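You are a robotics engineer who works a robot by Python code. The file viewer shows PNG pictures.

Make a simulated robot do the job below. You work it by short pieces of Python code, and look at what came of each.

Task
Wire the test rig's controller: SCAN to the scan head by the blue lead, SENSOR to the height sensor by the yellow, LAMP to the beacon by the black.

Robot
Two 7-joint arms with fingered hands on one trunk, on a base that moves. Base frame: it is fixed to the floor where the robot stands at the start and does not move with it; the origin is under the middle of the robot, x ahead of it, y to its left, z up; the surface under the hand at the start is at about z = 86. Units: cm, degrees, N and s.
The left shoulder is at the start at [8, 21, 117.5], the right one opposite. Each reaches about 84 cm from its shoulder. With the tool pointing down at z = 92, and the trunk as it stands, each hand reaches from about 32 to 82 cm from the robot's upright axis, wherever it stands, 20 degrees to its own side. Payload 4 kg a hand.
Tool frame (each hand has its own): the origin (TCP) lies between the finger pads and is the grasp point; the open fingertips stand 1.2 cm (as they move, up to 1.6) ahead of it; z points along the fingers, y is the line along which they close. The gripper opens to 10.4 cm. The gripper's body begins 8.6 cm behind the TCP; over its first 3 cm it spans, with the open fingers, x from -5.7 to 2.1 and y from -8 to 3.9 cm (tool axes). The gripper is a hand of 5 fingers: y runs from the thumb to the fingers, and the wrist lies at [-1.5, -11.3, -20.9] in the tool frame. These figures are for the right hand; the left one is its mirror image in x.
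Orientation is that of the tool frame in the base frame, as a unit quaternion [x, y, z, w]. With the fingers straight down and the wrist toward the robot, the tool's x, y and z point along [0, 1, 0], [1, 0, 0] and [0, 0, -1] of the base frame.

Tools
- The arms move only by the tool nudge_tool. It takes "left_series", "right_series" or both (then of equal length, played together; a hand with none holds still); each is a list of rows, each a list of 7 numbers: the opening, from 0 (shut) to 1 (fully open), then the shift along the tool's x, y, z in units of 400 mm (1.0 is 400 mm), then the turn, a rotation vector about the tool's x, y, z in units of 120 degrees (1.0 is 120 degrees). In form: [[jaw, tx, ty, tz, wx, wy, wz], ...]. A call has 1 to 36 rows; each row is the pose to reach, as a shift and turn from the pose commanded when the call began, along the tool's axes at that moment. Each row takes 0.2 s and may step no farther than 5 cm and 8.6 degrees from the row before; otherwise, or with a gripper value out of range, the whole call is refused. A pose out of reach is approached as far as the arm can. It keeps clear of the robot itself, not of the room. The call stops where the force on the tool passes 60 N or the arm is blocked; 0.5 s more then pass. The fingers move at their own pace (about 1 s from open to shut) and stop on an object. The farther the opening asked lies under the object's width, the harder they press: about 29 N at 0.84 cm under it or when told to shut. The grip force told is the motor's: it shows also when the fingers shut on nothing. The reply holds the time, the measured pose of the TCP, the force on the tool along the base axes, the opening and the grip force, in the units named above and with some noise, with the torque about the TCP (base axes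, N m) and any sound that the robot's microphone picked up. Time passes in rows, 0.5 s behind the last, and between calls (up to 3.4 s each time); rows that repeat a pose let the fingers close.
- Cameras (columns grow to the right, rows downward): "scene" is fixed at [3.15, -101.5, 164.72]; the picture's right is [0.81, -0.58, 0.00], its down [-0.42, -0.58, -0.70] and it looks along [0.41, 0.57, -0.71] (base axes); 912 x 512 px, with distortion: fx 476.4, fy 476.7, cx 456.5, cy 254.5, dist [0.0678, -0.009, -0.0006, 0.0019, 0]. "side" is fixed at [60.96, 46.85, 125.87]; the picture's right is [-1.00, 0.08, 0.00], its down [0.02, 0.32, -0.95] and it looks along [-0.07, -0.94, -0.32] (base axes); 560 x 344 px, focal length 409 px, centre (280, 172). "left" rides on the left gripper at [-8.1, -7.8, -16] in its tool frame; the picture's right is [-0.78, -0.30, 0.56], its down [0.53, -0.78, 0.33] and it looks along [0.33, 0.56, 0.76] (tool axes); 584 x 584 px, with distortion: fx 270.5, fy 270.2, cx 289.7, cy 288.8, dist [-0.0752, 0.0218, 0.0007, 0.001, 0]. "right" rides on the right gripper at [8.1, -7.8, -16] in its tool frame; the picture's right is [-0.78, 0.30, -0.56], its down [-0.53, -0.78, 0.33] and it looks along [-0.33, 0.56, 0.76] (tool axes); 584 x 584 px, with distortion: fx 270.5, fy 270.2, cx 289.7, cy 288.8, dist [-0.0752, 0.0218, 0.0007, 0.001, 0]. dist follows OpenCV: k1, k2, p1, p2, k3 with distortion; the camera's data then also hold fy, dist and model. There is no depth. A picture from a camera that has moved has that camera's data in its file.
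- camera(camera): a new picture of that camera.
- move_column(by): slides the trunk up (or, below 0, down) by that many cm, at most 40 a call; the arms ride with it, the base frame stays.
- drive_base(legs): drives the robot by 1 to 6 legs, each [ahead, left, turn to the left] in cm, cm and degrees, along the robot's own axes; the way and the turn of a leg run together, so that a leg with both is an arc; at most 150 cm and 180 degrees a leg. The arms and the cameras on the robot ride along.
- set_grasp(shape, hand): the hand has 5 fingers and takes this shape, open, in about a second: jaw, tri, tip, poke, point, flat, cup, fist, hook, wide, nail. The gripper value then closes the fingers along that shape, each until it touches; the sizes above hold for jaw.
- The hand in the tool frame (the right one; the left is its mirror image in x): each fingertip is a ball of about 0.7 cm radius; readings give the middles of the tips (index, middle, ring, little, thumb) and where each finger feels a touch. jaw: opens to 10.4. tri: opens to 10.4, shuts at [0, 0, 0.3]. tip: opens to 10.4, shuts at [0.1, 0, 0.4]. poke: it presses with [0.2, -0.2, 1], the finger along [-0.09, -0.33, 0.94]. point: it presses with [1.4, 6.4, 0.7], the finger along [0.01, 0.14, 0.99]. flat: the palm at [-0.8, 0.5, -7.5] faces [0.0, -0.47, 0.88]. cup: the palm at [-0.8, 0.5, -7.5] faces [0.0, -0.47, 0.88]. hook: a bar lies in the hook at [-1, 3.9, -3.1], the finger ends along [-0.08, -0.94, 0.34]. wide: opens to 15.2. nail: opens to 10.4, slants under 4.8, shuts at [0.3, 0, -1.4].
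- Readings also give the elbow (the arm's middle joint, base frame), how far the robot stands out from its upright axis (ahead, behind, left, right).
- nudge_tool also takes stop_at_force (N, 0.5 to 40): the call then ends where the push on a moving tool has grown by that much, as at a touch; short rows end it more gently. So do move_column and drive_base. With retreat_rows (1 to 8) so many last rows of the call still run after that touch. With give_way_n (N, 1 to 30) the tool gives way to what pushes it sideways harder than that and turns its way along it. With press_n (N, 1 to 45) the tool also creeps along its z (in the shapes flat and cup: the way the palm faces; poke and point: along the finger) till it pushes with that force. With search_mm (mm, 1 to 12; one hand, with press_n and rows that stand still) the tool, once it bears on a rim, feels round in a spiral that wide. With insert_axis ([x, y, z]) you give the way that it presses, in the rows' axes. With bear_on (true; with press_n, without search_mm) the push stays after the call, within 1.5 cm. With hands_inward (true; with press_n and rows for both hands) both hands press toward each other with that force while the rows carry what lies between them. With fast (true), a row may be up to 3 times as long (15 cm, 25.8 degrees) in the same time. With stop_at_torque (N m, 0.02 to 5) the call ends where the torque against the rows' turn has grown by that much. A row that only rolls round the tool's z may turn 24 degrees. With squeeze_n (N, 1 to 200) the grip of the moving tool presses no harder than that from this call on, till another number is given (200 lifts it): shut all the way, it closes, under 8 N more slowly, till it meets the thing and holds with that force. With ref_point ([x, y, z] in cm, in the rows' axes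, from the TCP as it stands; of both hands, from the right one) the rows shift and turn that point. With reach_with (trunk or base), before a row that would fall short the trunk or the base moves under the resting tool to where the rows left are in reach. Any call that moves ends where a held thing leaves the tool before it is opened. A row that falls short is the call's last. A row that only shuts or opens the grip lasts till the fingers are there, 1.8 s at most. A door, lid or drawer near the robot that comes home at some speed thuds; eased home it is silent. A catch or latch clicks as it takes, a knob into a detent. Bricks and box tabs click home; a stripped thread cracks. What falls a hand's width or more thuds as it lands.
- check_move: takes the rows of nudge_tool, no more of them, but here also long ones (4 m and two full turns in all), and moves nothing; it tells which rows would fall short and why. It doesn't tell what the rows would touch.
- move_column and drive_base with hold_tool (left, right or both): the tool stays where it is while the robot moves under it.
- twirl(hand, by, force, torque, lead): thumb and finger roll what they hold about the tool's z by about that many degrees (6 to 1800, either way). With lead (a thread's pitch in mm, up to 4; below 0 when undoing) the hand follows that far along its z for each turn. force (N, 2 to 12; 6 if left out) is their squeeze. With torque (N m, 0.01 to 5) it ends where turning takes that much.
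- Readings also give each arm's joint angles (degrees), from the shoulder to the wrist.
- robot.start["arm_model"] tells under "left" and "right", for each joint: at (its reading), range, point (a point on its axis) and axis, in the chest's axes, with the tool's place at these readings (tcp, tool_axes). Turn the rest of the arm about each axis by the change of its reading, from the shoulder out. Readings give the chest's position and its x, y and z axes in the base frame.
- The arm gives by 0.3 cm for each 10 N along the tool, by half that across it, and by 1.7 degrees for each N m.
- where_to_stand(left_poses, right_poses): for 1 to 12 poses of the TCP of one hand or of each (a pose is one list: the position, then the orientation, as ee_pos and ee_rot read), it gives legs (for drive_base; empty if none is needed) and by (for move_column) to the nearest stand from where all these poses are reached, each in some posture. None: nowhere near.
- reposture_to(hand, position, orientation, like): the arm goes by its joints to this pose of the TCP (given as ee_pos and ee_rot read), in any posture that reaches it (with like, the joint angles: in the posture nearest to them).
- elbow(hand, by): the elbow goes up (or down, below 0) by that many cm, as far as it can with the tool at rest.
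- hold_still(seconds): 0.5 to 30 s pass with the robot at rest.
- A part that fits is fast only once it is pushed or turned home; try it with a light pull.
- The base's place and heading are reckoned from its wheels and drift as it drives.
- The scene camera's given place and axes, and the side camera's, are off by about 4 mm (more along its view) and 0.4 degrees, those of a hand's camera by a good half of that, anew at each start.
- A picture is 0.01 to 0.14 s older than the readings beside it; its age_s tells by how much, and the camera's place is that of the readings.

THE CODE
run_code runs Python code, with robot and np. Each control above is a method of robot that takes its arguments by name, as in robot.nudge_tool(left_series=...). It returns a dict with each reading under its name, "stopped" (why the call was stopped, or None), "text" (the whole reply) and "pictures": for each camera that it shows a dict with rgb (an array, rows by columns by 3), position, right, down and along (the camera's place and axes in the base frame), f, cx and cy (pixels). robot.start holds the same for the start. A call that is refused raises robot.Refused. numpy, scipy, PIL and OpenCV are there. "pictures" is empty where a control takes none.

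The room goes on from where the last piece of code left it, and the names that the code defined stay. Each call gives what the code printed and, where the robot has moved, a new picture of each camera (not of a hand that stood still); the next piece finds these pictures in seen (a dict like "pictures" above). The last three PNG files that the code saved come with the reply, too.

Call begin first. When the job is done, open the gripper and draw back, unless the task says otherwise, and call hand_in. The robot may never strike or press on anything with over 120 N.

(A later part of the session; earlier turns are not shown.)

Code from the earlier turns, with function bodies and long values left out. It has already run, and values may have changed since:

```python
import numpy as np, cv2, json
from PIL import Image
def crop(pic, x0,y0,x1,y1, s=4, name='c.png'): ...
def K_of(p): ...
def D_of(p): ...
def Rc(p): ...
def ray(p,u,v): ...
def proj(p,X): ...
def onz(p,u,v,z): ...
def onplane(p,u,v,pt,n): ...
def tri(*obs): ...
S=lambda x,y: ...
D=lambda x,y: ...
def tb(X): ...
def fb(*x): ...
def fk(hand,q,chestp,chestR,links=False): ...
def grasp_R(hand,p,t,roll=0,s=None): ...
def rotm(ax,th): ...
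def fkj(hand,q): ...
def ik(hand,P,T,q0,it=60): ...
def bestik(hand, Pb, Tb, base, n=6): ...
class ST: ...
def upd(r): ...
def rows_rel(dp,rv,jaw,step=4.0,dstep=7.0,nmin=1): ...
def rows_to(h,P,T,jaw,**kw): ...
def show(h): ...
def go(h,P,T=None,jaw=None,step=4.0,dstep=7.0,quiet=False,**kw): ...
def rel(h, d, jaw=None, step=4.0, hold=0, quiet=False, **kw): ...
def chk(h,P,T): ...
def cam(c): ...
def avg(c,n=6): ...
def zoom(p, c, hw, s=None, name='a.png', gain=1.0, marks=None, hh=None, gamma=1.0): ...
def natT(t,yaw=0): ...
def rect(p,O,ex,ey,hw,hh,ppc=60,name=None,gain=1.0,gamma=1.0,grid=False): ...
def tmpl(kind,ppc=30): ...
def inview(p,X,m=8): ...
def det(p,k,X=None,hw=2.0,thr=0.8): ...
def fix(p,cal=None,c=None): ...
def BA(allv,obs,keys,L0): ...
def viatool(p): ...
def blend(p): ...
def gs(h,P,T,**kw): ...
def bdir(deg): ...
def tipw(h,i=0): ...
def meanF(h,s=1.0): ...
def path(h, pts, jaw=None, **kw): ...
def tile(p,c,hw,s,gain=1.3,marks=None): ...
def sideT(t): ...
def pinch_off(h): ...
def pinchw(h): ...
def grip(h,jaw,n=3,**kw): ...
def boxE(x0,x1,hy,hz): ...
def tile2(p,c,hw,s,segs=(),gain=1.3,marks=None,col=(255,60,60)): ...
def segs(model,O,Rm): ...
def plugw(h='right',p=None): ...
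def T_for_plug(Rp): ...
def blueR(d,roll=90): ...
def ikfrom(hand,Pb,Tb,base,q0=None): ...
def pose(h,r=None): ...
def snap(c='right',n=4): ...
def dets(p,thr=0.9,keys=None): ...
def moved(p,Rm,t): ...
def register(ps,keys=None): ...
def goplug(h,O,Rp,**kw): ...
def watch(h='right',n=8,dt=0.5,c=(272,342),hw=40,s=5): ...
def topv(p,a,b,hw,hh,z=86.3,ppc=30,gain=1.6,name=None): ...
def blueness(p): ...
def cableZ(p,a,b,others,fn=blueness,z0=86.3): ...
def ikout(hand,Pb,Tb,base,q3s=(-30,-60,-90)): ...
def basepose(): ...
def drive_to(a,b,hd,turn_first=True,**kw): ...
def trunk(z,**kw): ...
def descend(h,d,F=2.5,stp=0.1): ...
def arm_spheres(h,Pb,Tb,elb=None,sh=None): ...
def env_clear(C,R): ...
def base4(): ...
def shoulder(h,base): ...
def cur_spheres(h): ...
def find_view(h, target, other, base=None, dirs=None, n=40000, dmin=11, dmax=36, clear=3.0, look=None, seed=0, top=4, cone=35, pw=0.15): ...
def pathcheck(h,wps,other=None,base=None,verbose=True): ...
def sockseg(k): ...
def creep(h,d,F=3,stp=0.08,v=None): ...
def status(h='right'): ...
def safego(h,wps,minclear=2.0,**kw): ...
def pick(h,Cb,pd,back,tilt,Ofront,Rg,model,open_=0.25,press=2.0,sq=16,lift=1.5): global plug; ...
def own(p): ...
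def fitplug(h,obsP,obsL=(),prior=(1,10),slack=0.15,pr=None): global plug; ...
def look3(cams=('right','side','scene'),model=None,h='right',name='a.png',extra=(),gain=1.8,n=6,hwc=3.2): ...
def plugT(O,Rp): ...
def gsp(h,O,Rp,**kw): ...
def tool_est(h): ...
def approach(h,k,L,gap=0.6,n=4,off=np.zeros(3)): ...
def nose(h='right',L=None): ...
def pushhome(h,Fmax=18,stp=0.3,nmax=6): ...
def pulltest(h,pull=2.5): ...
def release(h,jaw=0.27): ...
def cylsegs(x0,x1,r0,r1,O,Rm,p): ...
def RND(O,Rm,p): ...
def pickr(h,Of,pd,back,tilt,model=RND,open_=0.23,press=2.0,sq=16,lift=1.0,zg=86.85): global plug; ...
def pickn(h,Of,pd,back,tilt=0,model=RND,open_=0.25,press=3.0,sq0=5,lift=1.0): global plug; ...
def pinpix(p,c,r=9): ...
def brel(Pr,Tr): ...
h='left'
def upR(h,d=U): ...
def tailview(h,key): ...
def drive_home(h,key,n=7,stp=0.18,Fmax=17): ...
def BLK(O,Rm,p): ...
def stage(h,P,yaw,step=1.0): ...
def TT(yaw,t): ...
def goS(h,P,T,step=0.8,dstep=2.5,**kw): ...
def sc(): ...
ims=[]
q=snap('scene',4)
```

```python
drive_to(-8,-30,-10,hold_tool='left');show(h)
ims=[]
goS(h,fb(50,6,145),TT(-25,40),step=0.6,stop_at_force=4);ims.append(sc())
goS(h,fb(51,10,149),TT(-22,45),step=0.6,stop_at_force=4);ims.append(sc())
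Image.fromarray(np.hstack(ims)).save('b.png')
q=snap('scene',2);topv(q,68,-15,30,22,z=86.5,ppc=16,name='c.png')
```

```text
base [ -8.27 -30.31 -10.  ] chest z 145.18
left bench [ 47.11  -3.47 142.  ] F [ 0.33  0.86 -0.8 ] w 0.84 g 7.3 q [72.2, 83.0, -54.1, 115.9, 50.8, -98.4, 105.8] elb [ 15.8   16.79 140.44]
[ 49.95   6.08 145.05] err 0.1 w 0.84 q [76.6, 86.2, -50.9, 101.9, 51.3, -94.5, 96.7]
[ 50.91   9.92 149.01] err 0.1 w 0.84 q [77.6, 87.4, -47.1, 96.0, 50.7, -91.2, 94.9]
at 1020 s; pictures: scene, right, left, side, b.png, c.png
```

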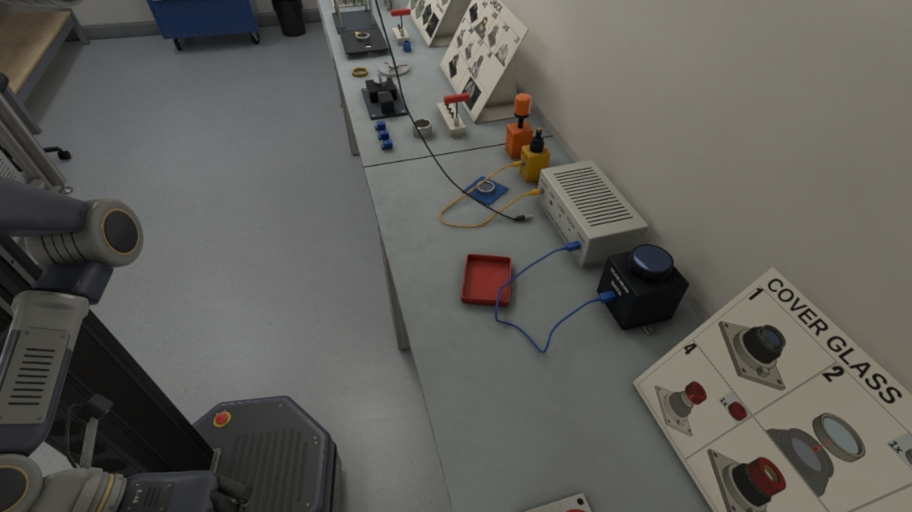

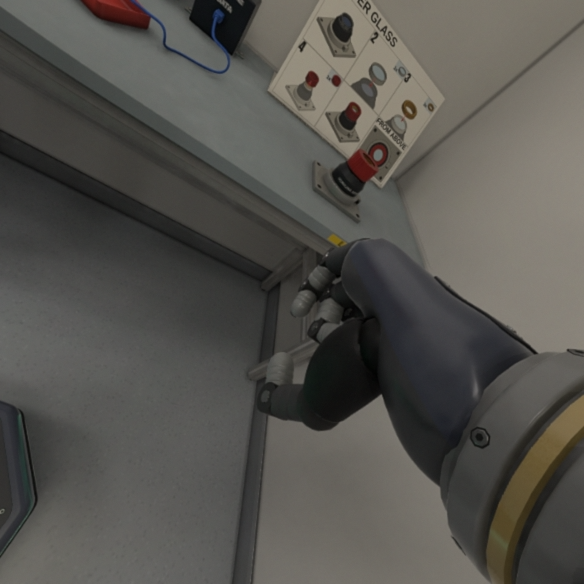

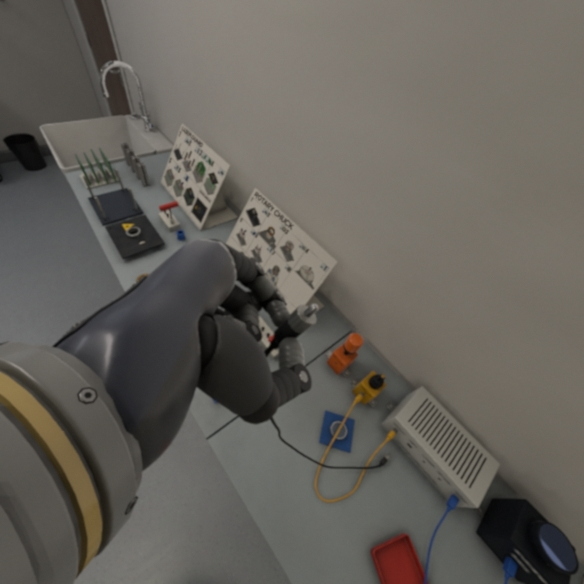

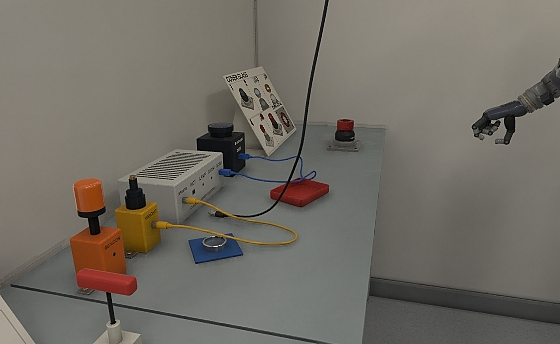

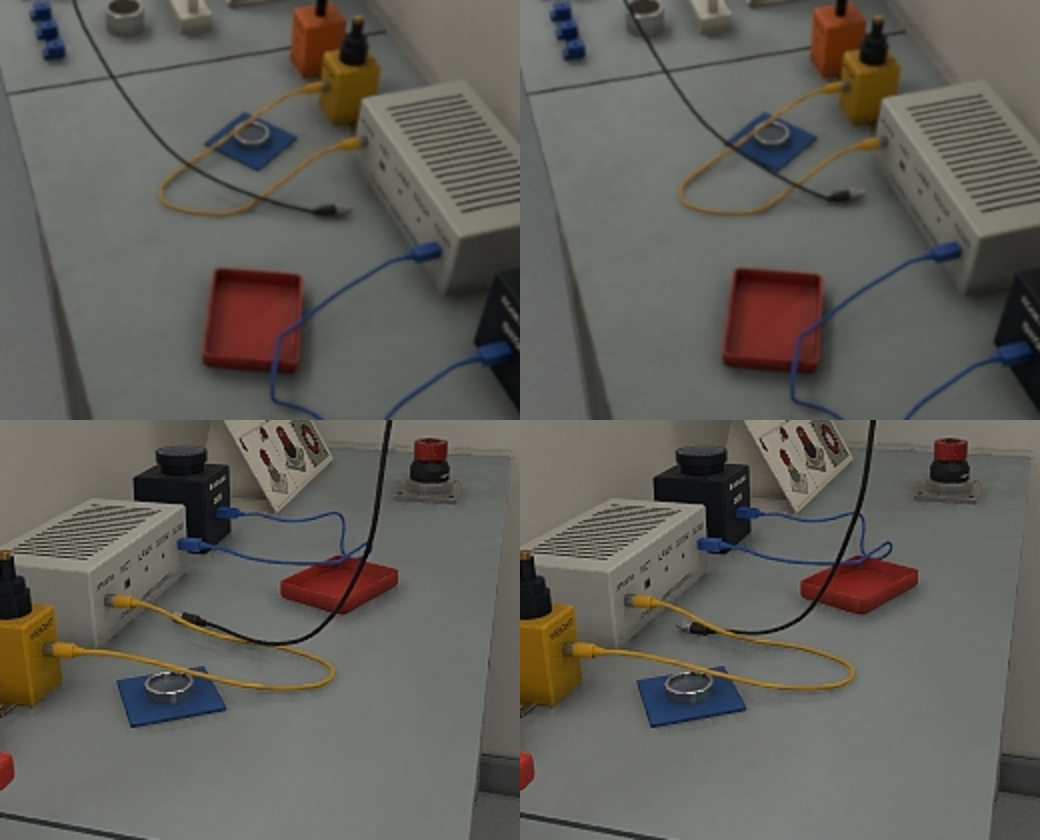

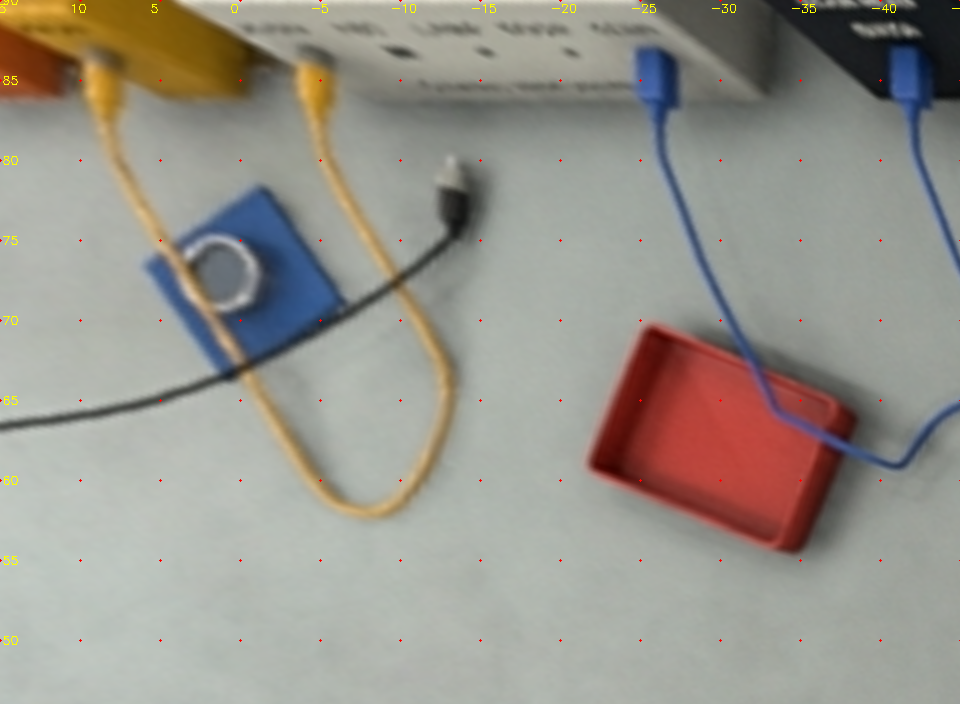

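```python
ims=[]
goS(h,fb(47,0,149),TT(-28,45),step=0.6,stop_at_force=4);ims.append(sc())
goS(h,fb(45,-8,148),TT(-32,45),step=0.6,stop_at_force=4);ims.append(sc())
Image.fromarray(np.hstack(ims)).save('b.png')
q=snap('scene',2);topv(q,68,-15,30,22,z=86.5,ppc=16,name='c.png')
```

```text
[ 47.08   0.22 148.94] err 0.2 w 0.84 q [73.8, 89.1, -44.9, 109.9, 55.1, -100.4, 104.2]
[ 44.93  -7.98 148.2 ] err 0.2 w 0.79 q [70.1, 96.6, -50.6, 118.0, 60.9, -100.8, 120.0]
at 1031 s; pictures: scene, left, side, b.png, c.png
```

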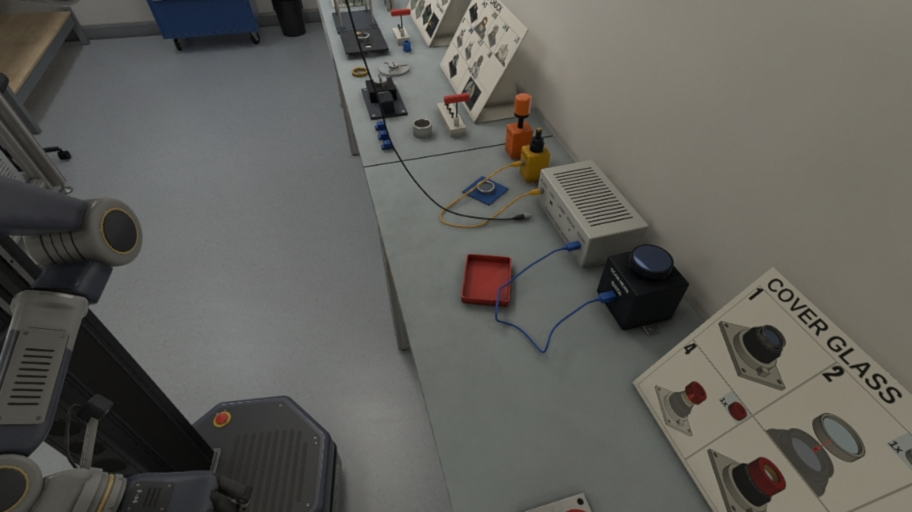

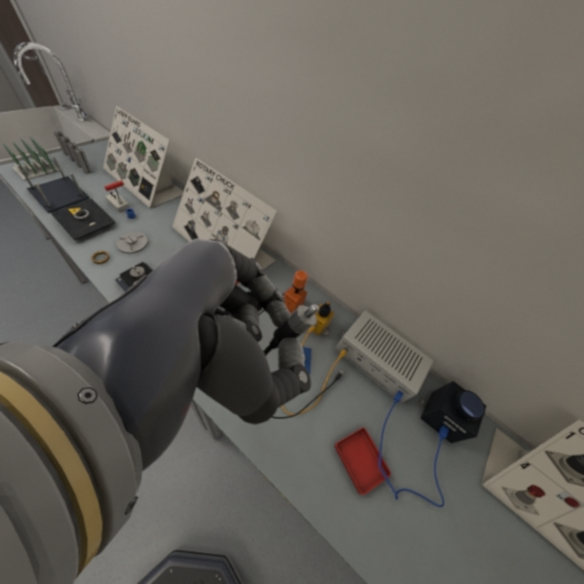

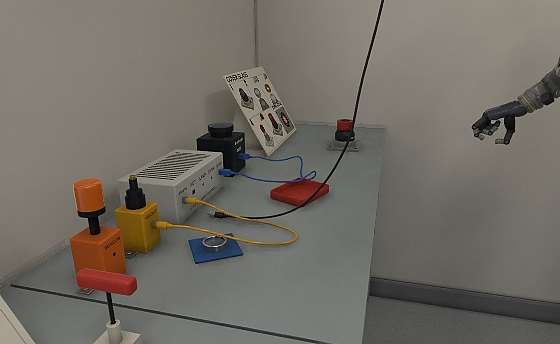

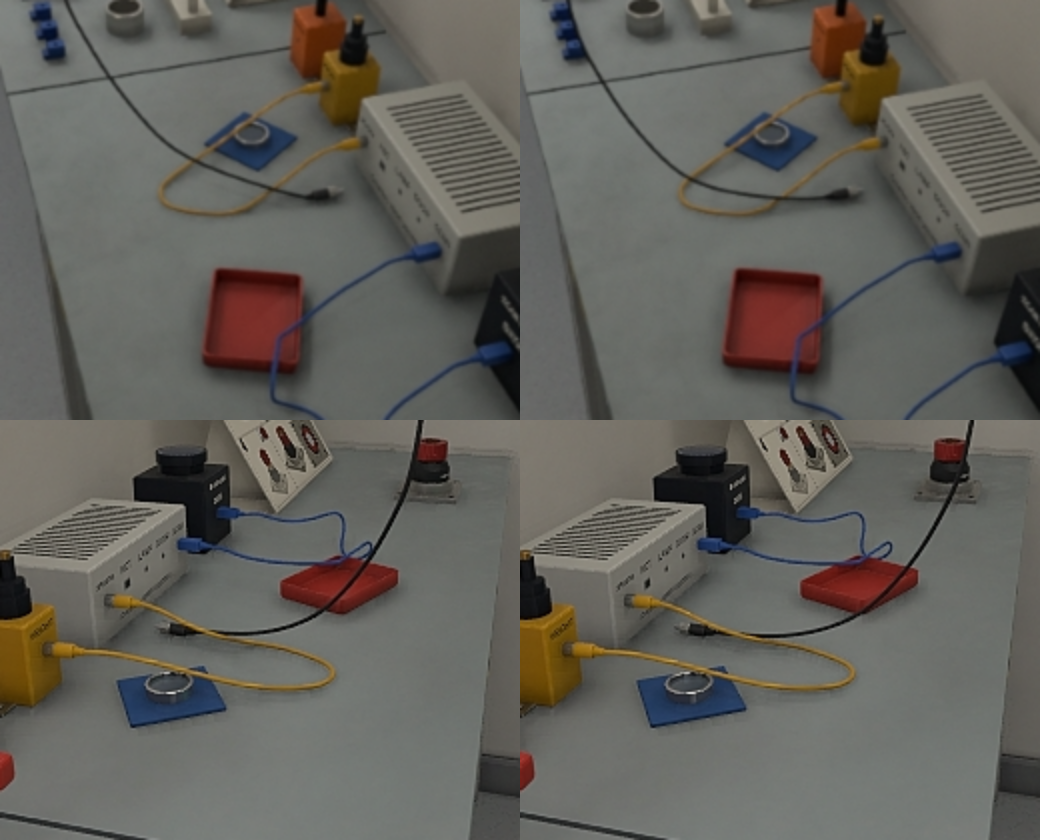

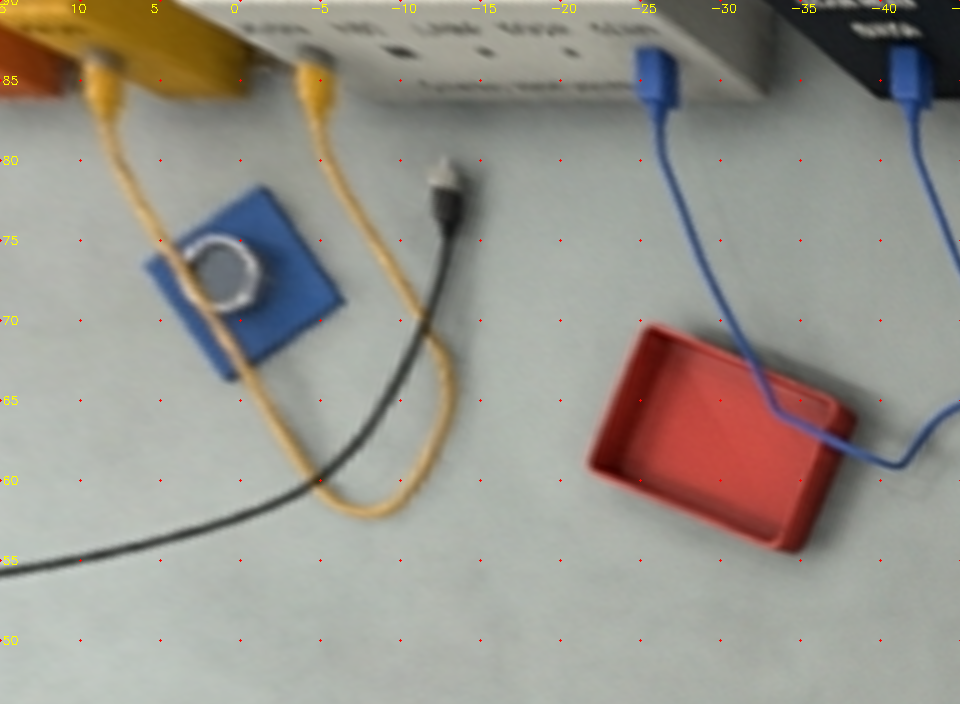

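```python
ims=[]
goS(h,fb(47,-22,151),TT(-50,58),step=0.6,stop_at_force=4);ims.append(sc())
goS(h,fb(49,-33,153),TT(-62,62),step=0.6,stop_at_force=4);ims.append(sc())
Image.fromarray(np.hstack(ims)).save('b.png')
q=snap('scene',2);topv(q,68,-15,30,22,z=86.5,ppc=16,name='c.png')
```

```text
[ 47.17 -21.99 150.79] err 0.3 w 0.79 q [54.2, 94.8, -53.5, 117.2, 53.3, -88.2, 125.5]
[ 48.86 -33.27 152.94] err 0.3 w 0.79 q [38.7, 96.2, -57.6, 106.7, 49.9, -78.5, 124.7]
at 1044 s; pictures: scene, left, side, b.png, c.png
```

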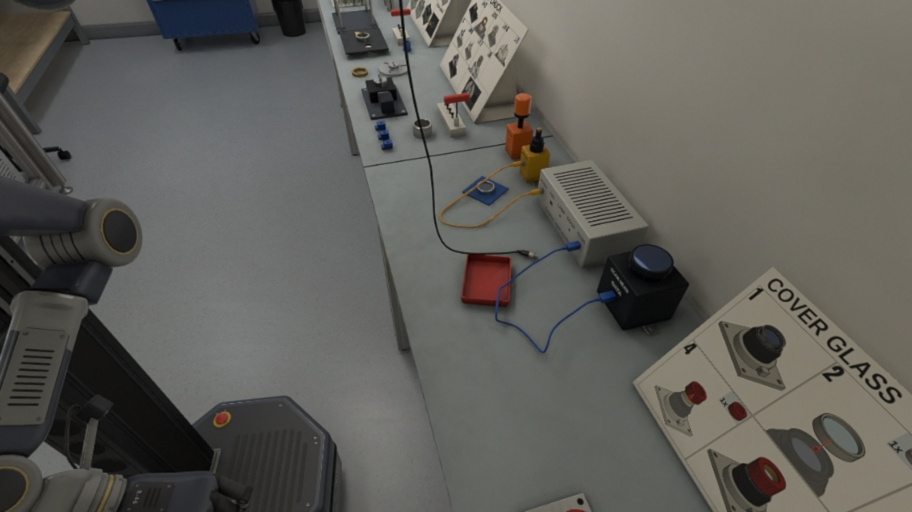

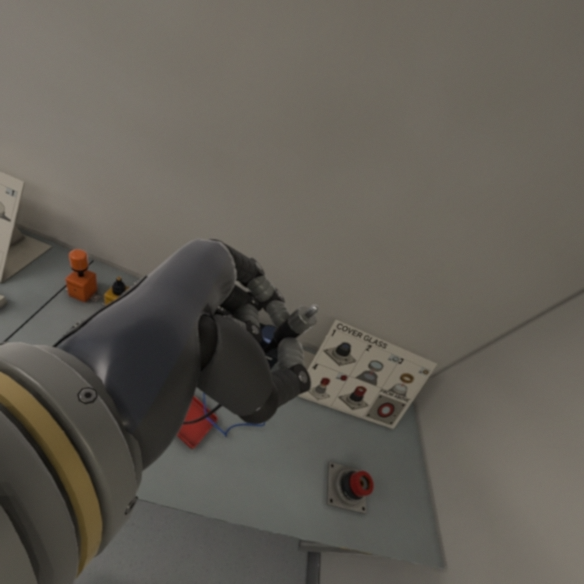

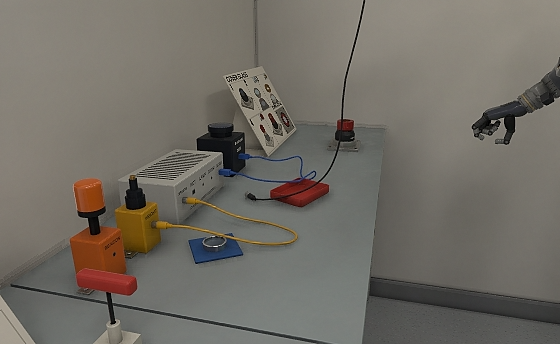

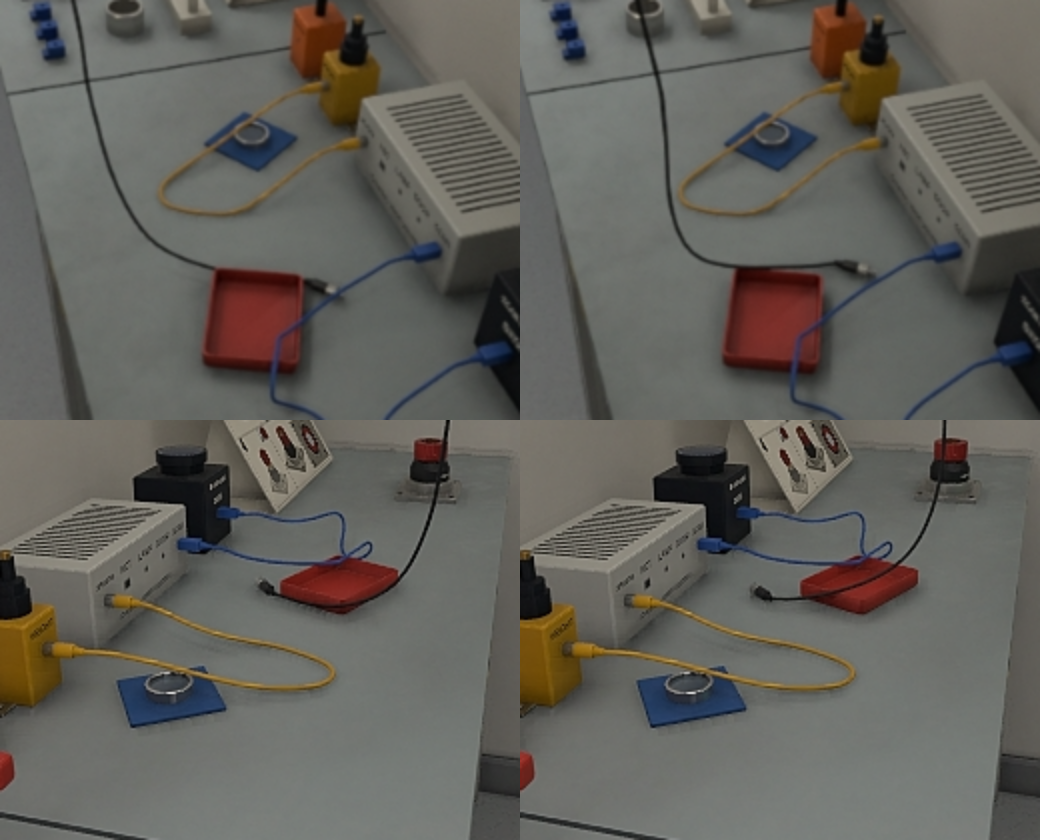

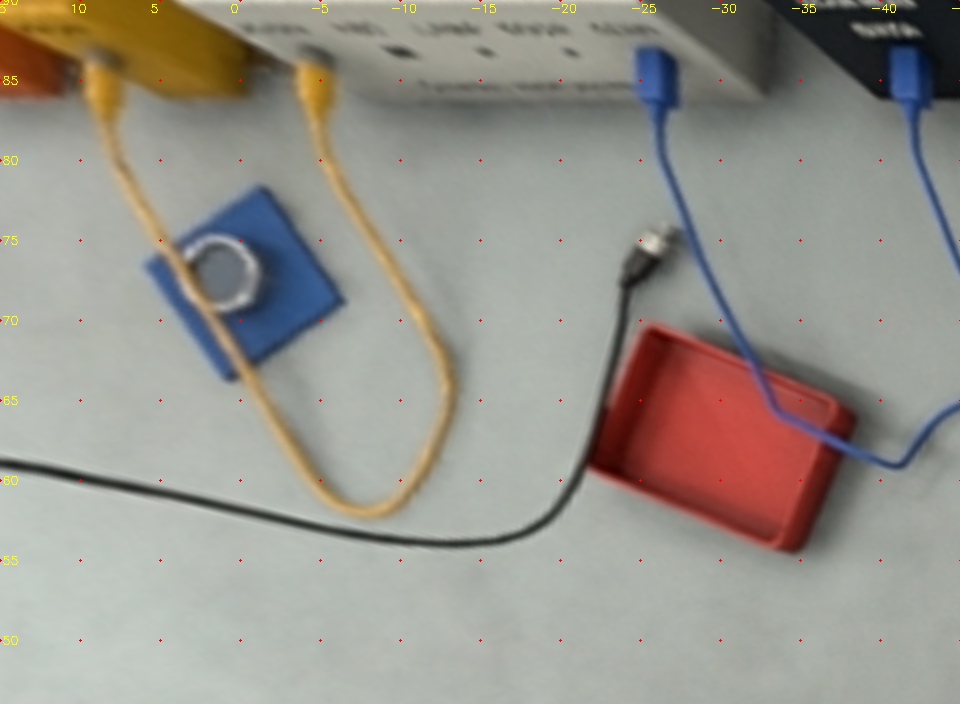

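```python
ims=[]
goS(h,fb(46,-14,149),TT(-45,52),step=0.6,stop_at_force=4);ims.append(sc())
goS(h,fb(45,2,141),TT(-28,36),step=0.6,stop_at_force=4);ims.append(sc())
Image.fromarray(np.hstack(ims)).save('b.png')
q=snap('scene',2);topv(q,68,-15,30,22,z=86.5,ppc=16,name='c.png')
```

```text
[ 46.   -13.9  149.12] err 0.2 w 0.77 q [66.2, 91.9, -49.8, 118.7, 59.7, -90.7, 116.0]
[ 44.97   1.93 141.01] err 0.1 w 0.78 q [83.2, 87.9, -58.7, 115.9, 56.7, -94.2, 105.5]
at 1061 s; pictures: scene, left, side, b.png, c.png
```

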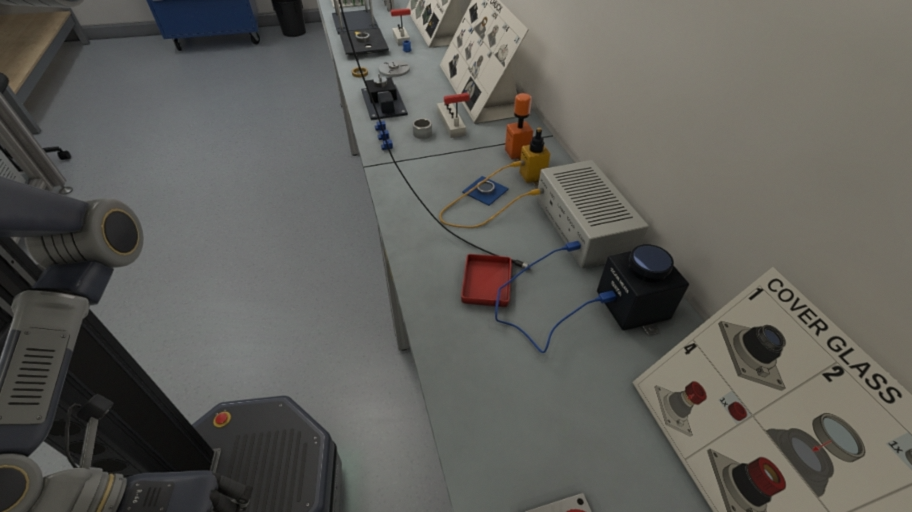

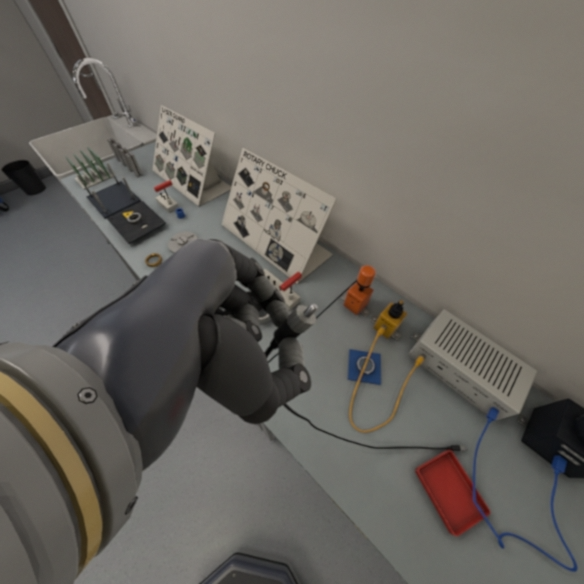

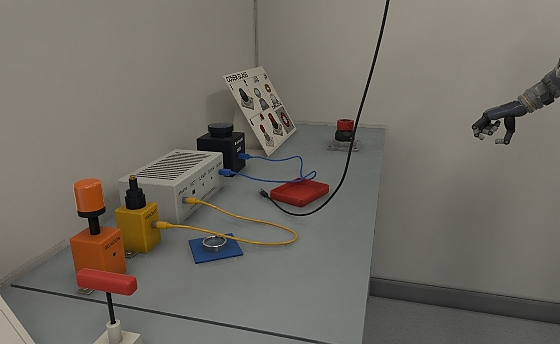

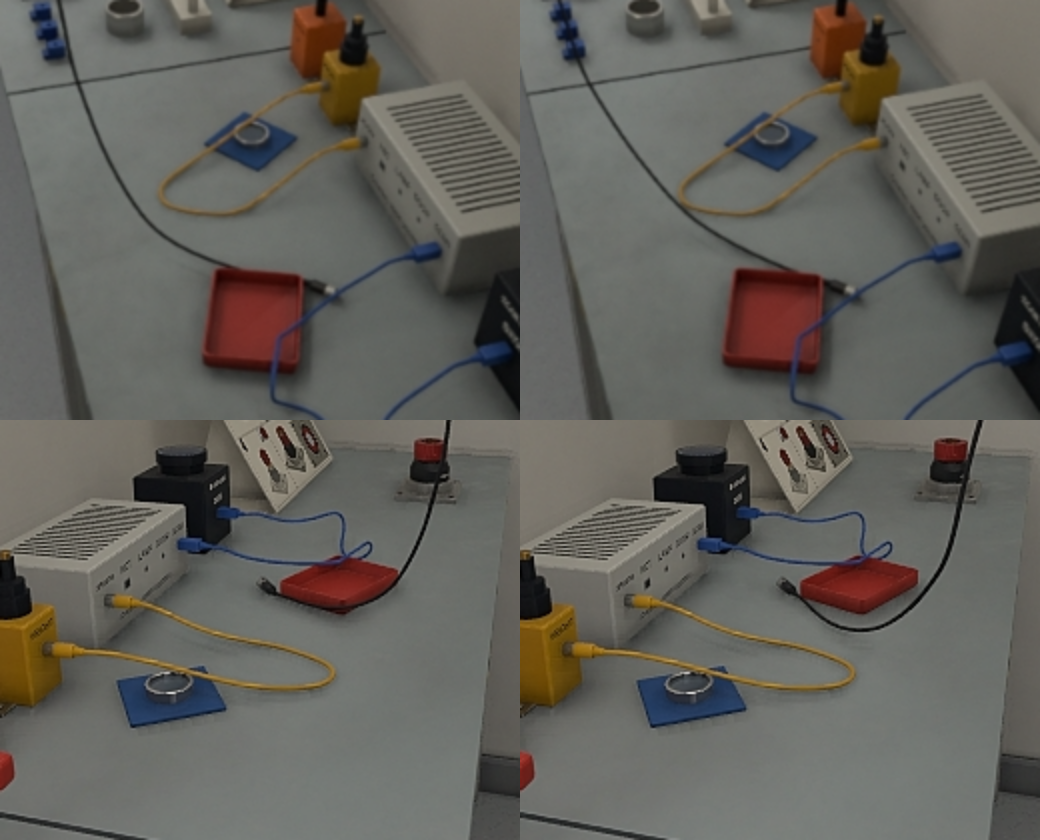

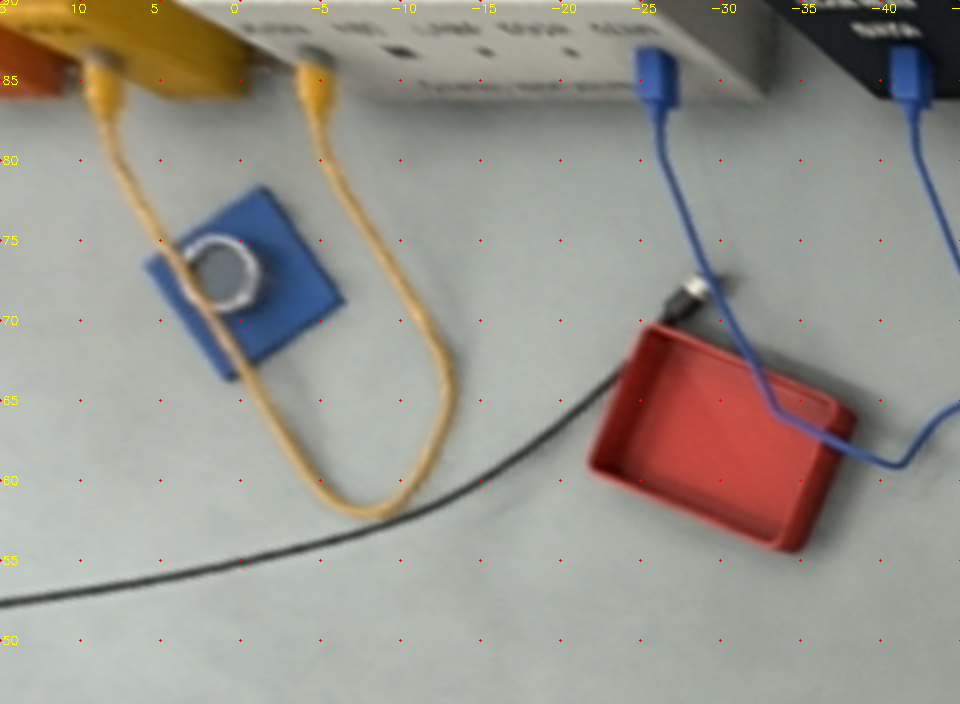

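```python
ims=[]
for P in[(49,6,144),(53,10,145)]:
    goS(h,fb(*P),TT(-24,40),step=0.4,stop_at_force=4);upd(robot.hold_still(seconds=1));ims.append(topv(snap('scene',1),68,-15,25,20,z=86.5,ppc=15))
Image.fromarray(np.hstack(ims)).save('b.png')
```

```text
[ 49.21   6.1  143.93] err 0.2 w 0.84 q [81.5, 87.8, -57.5, 105.2, 54.0, -89.5, 101.7]
[ 52.83  10.1  145.05] err 0.2 w 0.82 q [78.8, 89.6, -57.4, 93.3, 53.9, -84.6, 95.5]
at 1071 s; pictures: scene, left, side, b.png
```

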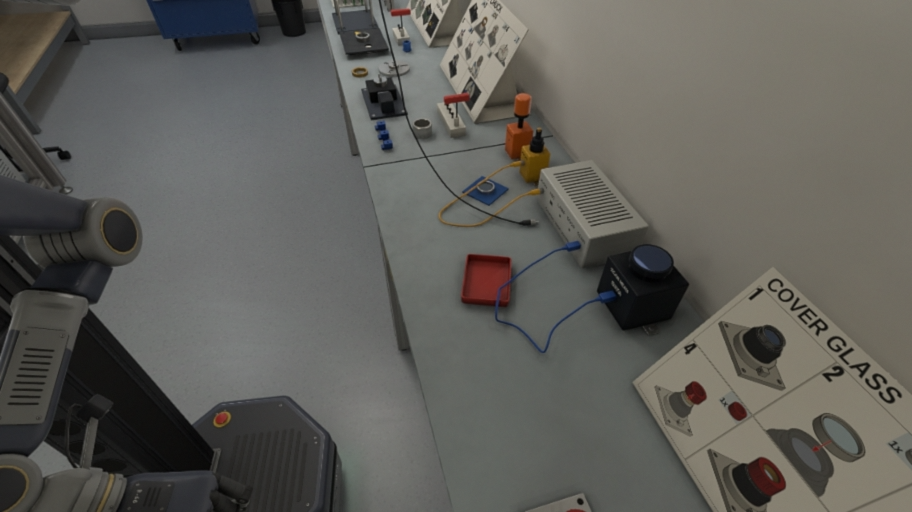

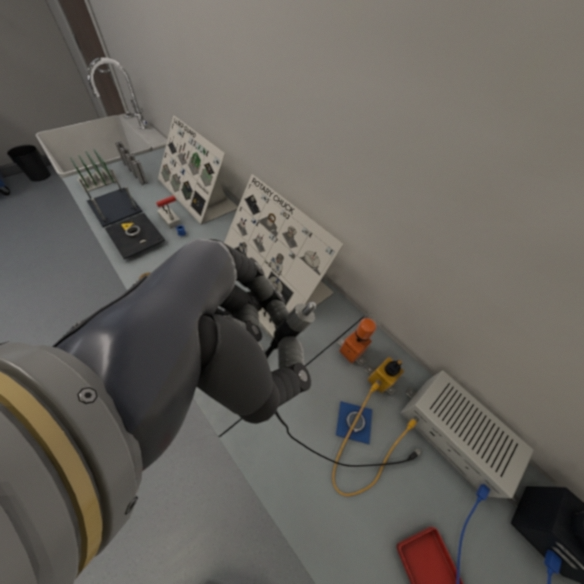

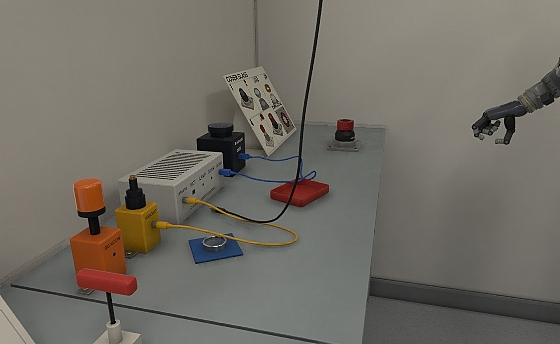

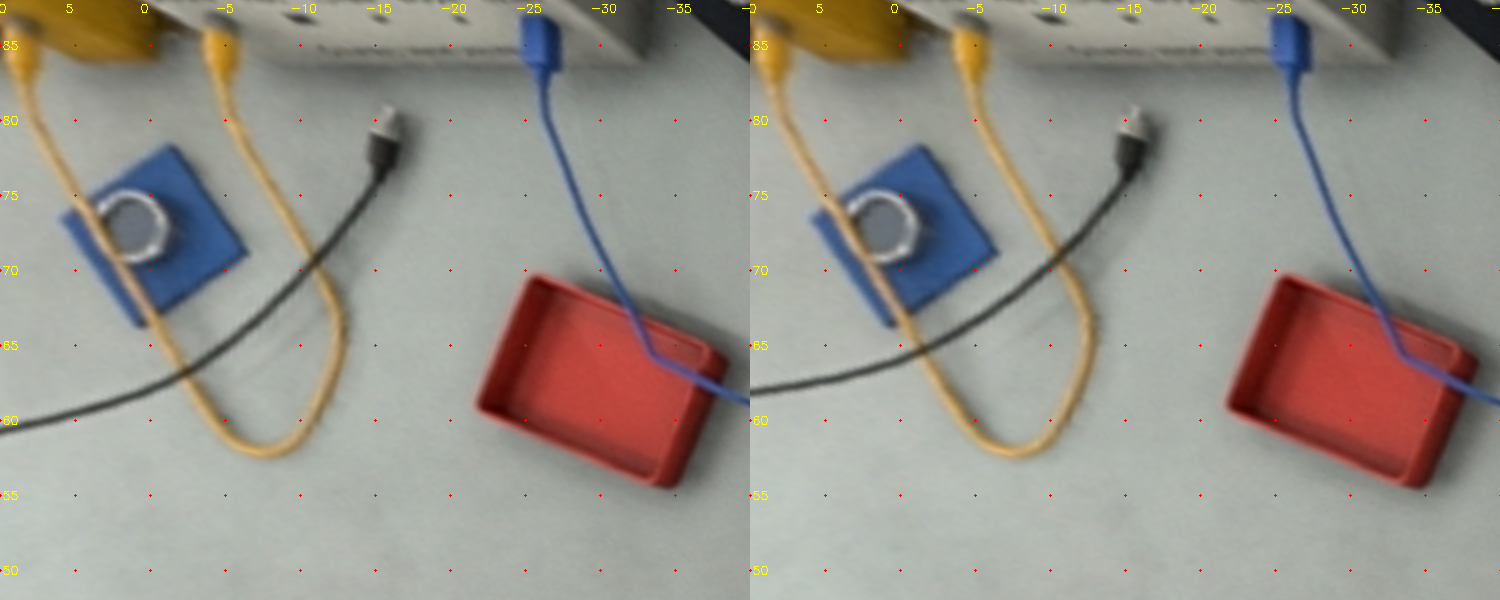

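```python
ims=[]
for P,y,t in[((46,8,138),-22,32),((44,12,128),-18,20)]:
    goS(h,fb(*P),TT(y,t),step=0.5,stop_at_force=4);upd(robot.hold_still(seconds=1));ims.append(topv(snap('scene',1),64,-5,30,23,z=86.5,ppc=13))
Image.fromarray(np.hstack(ims)).save('b.png')
```

```text
[ 46.02   7.94 138.07] err 0.1 w 0.83 q [86.2, 84.6, -63.9, 110.2, 51.3, -91.8, 101.5]
[ 43.96  12.05 127.9 ] err 0.1 w 0.83 q [88.6, 79.6, -77.5, 107.1, 43.8, -91.0, 99.1]
at 1083 s; pictures: scene, left, side, b.png
```

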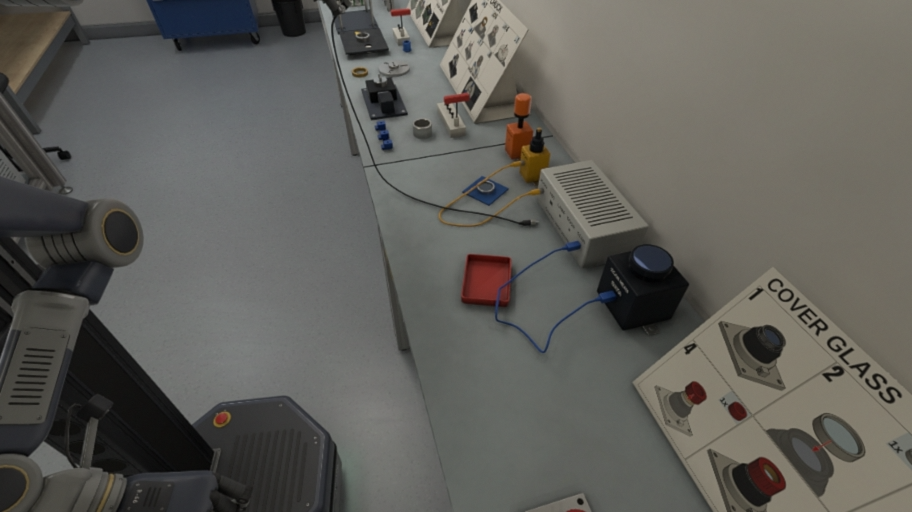

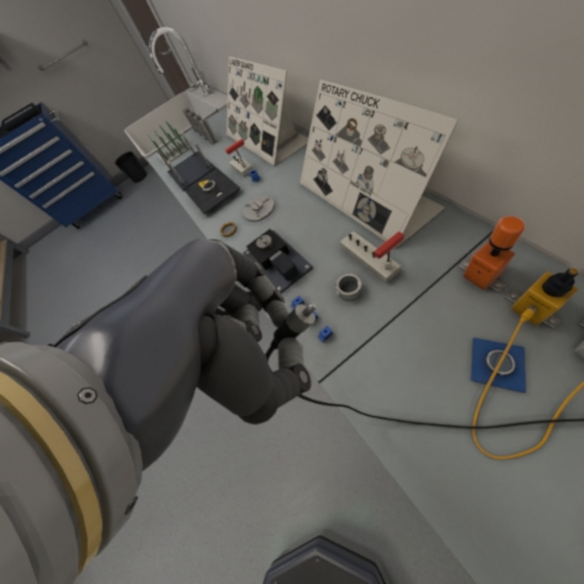

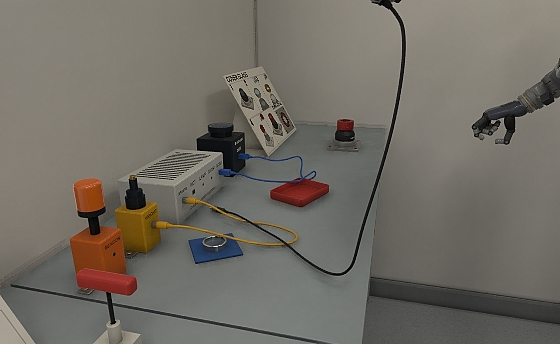

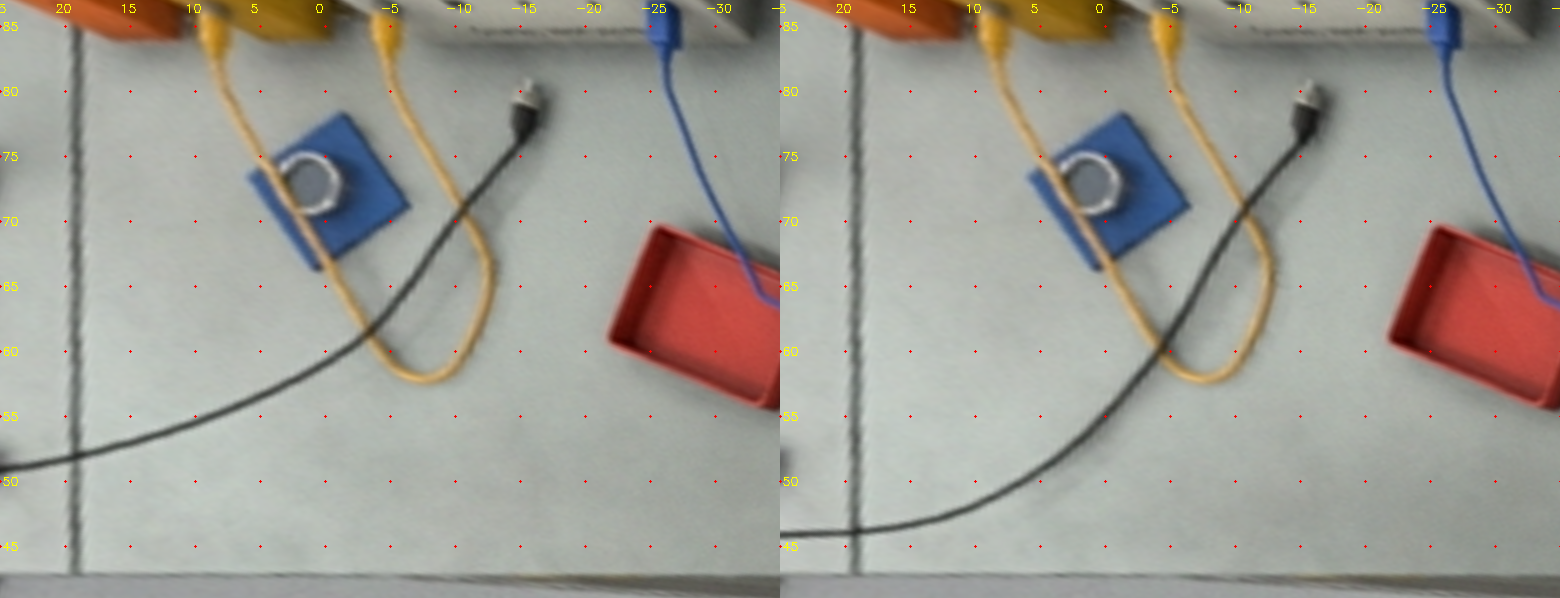

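```python
ims=[]
goS(h,fb(54,15,119),TT(-14,10),step=0.6,stop_at_force=4)
trunk(132,hold_tool='left')
goS(h,fb(61,14,111),TT(-12,3),step=0.6,stop_at_force=4);upd(robot.hold_still(seconds=1));ims.append(topv(snap('scene',1),64,-5,30,23,z=86.5,ppc=13))
drive_to(4,-24,-20,hold_tool='left');show(h)
trunk(126,hold_tool='left')
goS(h,fb(67,13,102),TT(-10,0),step=0.6,stop_at_force=4)
drive_to(11.5,-22,-20,hold_tool='left');show(h);show('right')
upd(robot.hold_still(seconds=1));ims.append(topv(snap('scene',1),64,-5,30,23,z=86.5,ppc=13))
Image.fromarray(np.hstack(ims)).save('b.png')
```

```text
[ 54.03  14.96 119.09] err 0.1 w 0.83 q [67.0, 76.6, -84.6, 72.8, 38.0, -83.2, 96.1]
chest z 132.04
[ 60.98  14.03 110.73] err 0.3 w 0.8 q [45.9, 86.1, -80.0, 42.3, 43.6, -86.9, 84.4]
base [  4.02 -23.82 -20.  ] chest z 132.27
left bench [ 61.17  13.64 110.96] F [-0.26  0.12  0.7 ] w 0.8 g 6.9 q [81.0, 81.1, -82.0, 92.5, 44.2, -105.3, 101.5] elb [ 31.74  19.71 127.04]
chest z 126.25
[ 66.88  12.95 101.72] err 0.3 w 0.8 q [68.6, 84.2, -89.0, 73.9, 48.1, -98.8, 102.6]
base [ 11.67 -22.22 -19.9 ] chest z 126.38
left bench [ 66.95  13.04 101.82] F [ 0.73  0.05 -0.4 ] w 0.8 g 6.5 q [78.6, 83.0, -90.5, 94.1, 48.8, -105.2, 110.9] elb [ 40.46  20.96 123.01]
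right bench [ 25.39 -61.66  74.24] F [ 0.39 -0.5  -0.6 ] w 2.8 g 0.0 q [106.6, -29.9, -15.1, 98.5, 41.3, -76.8, -105.6] elb [ 20.33 -30.71 101.25]
at 1113 s; pictures: scene, right, left, side, b.png
```

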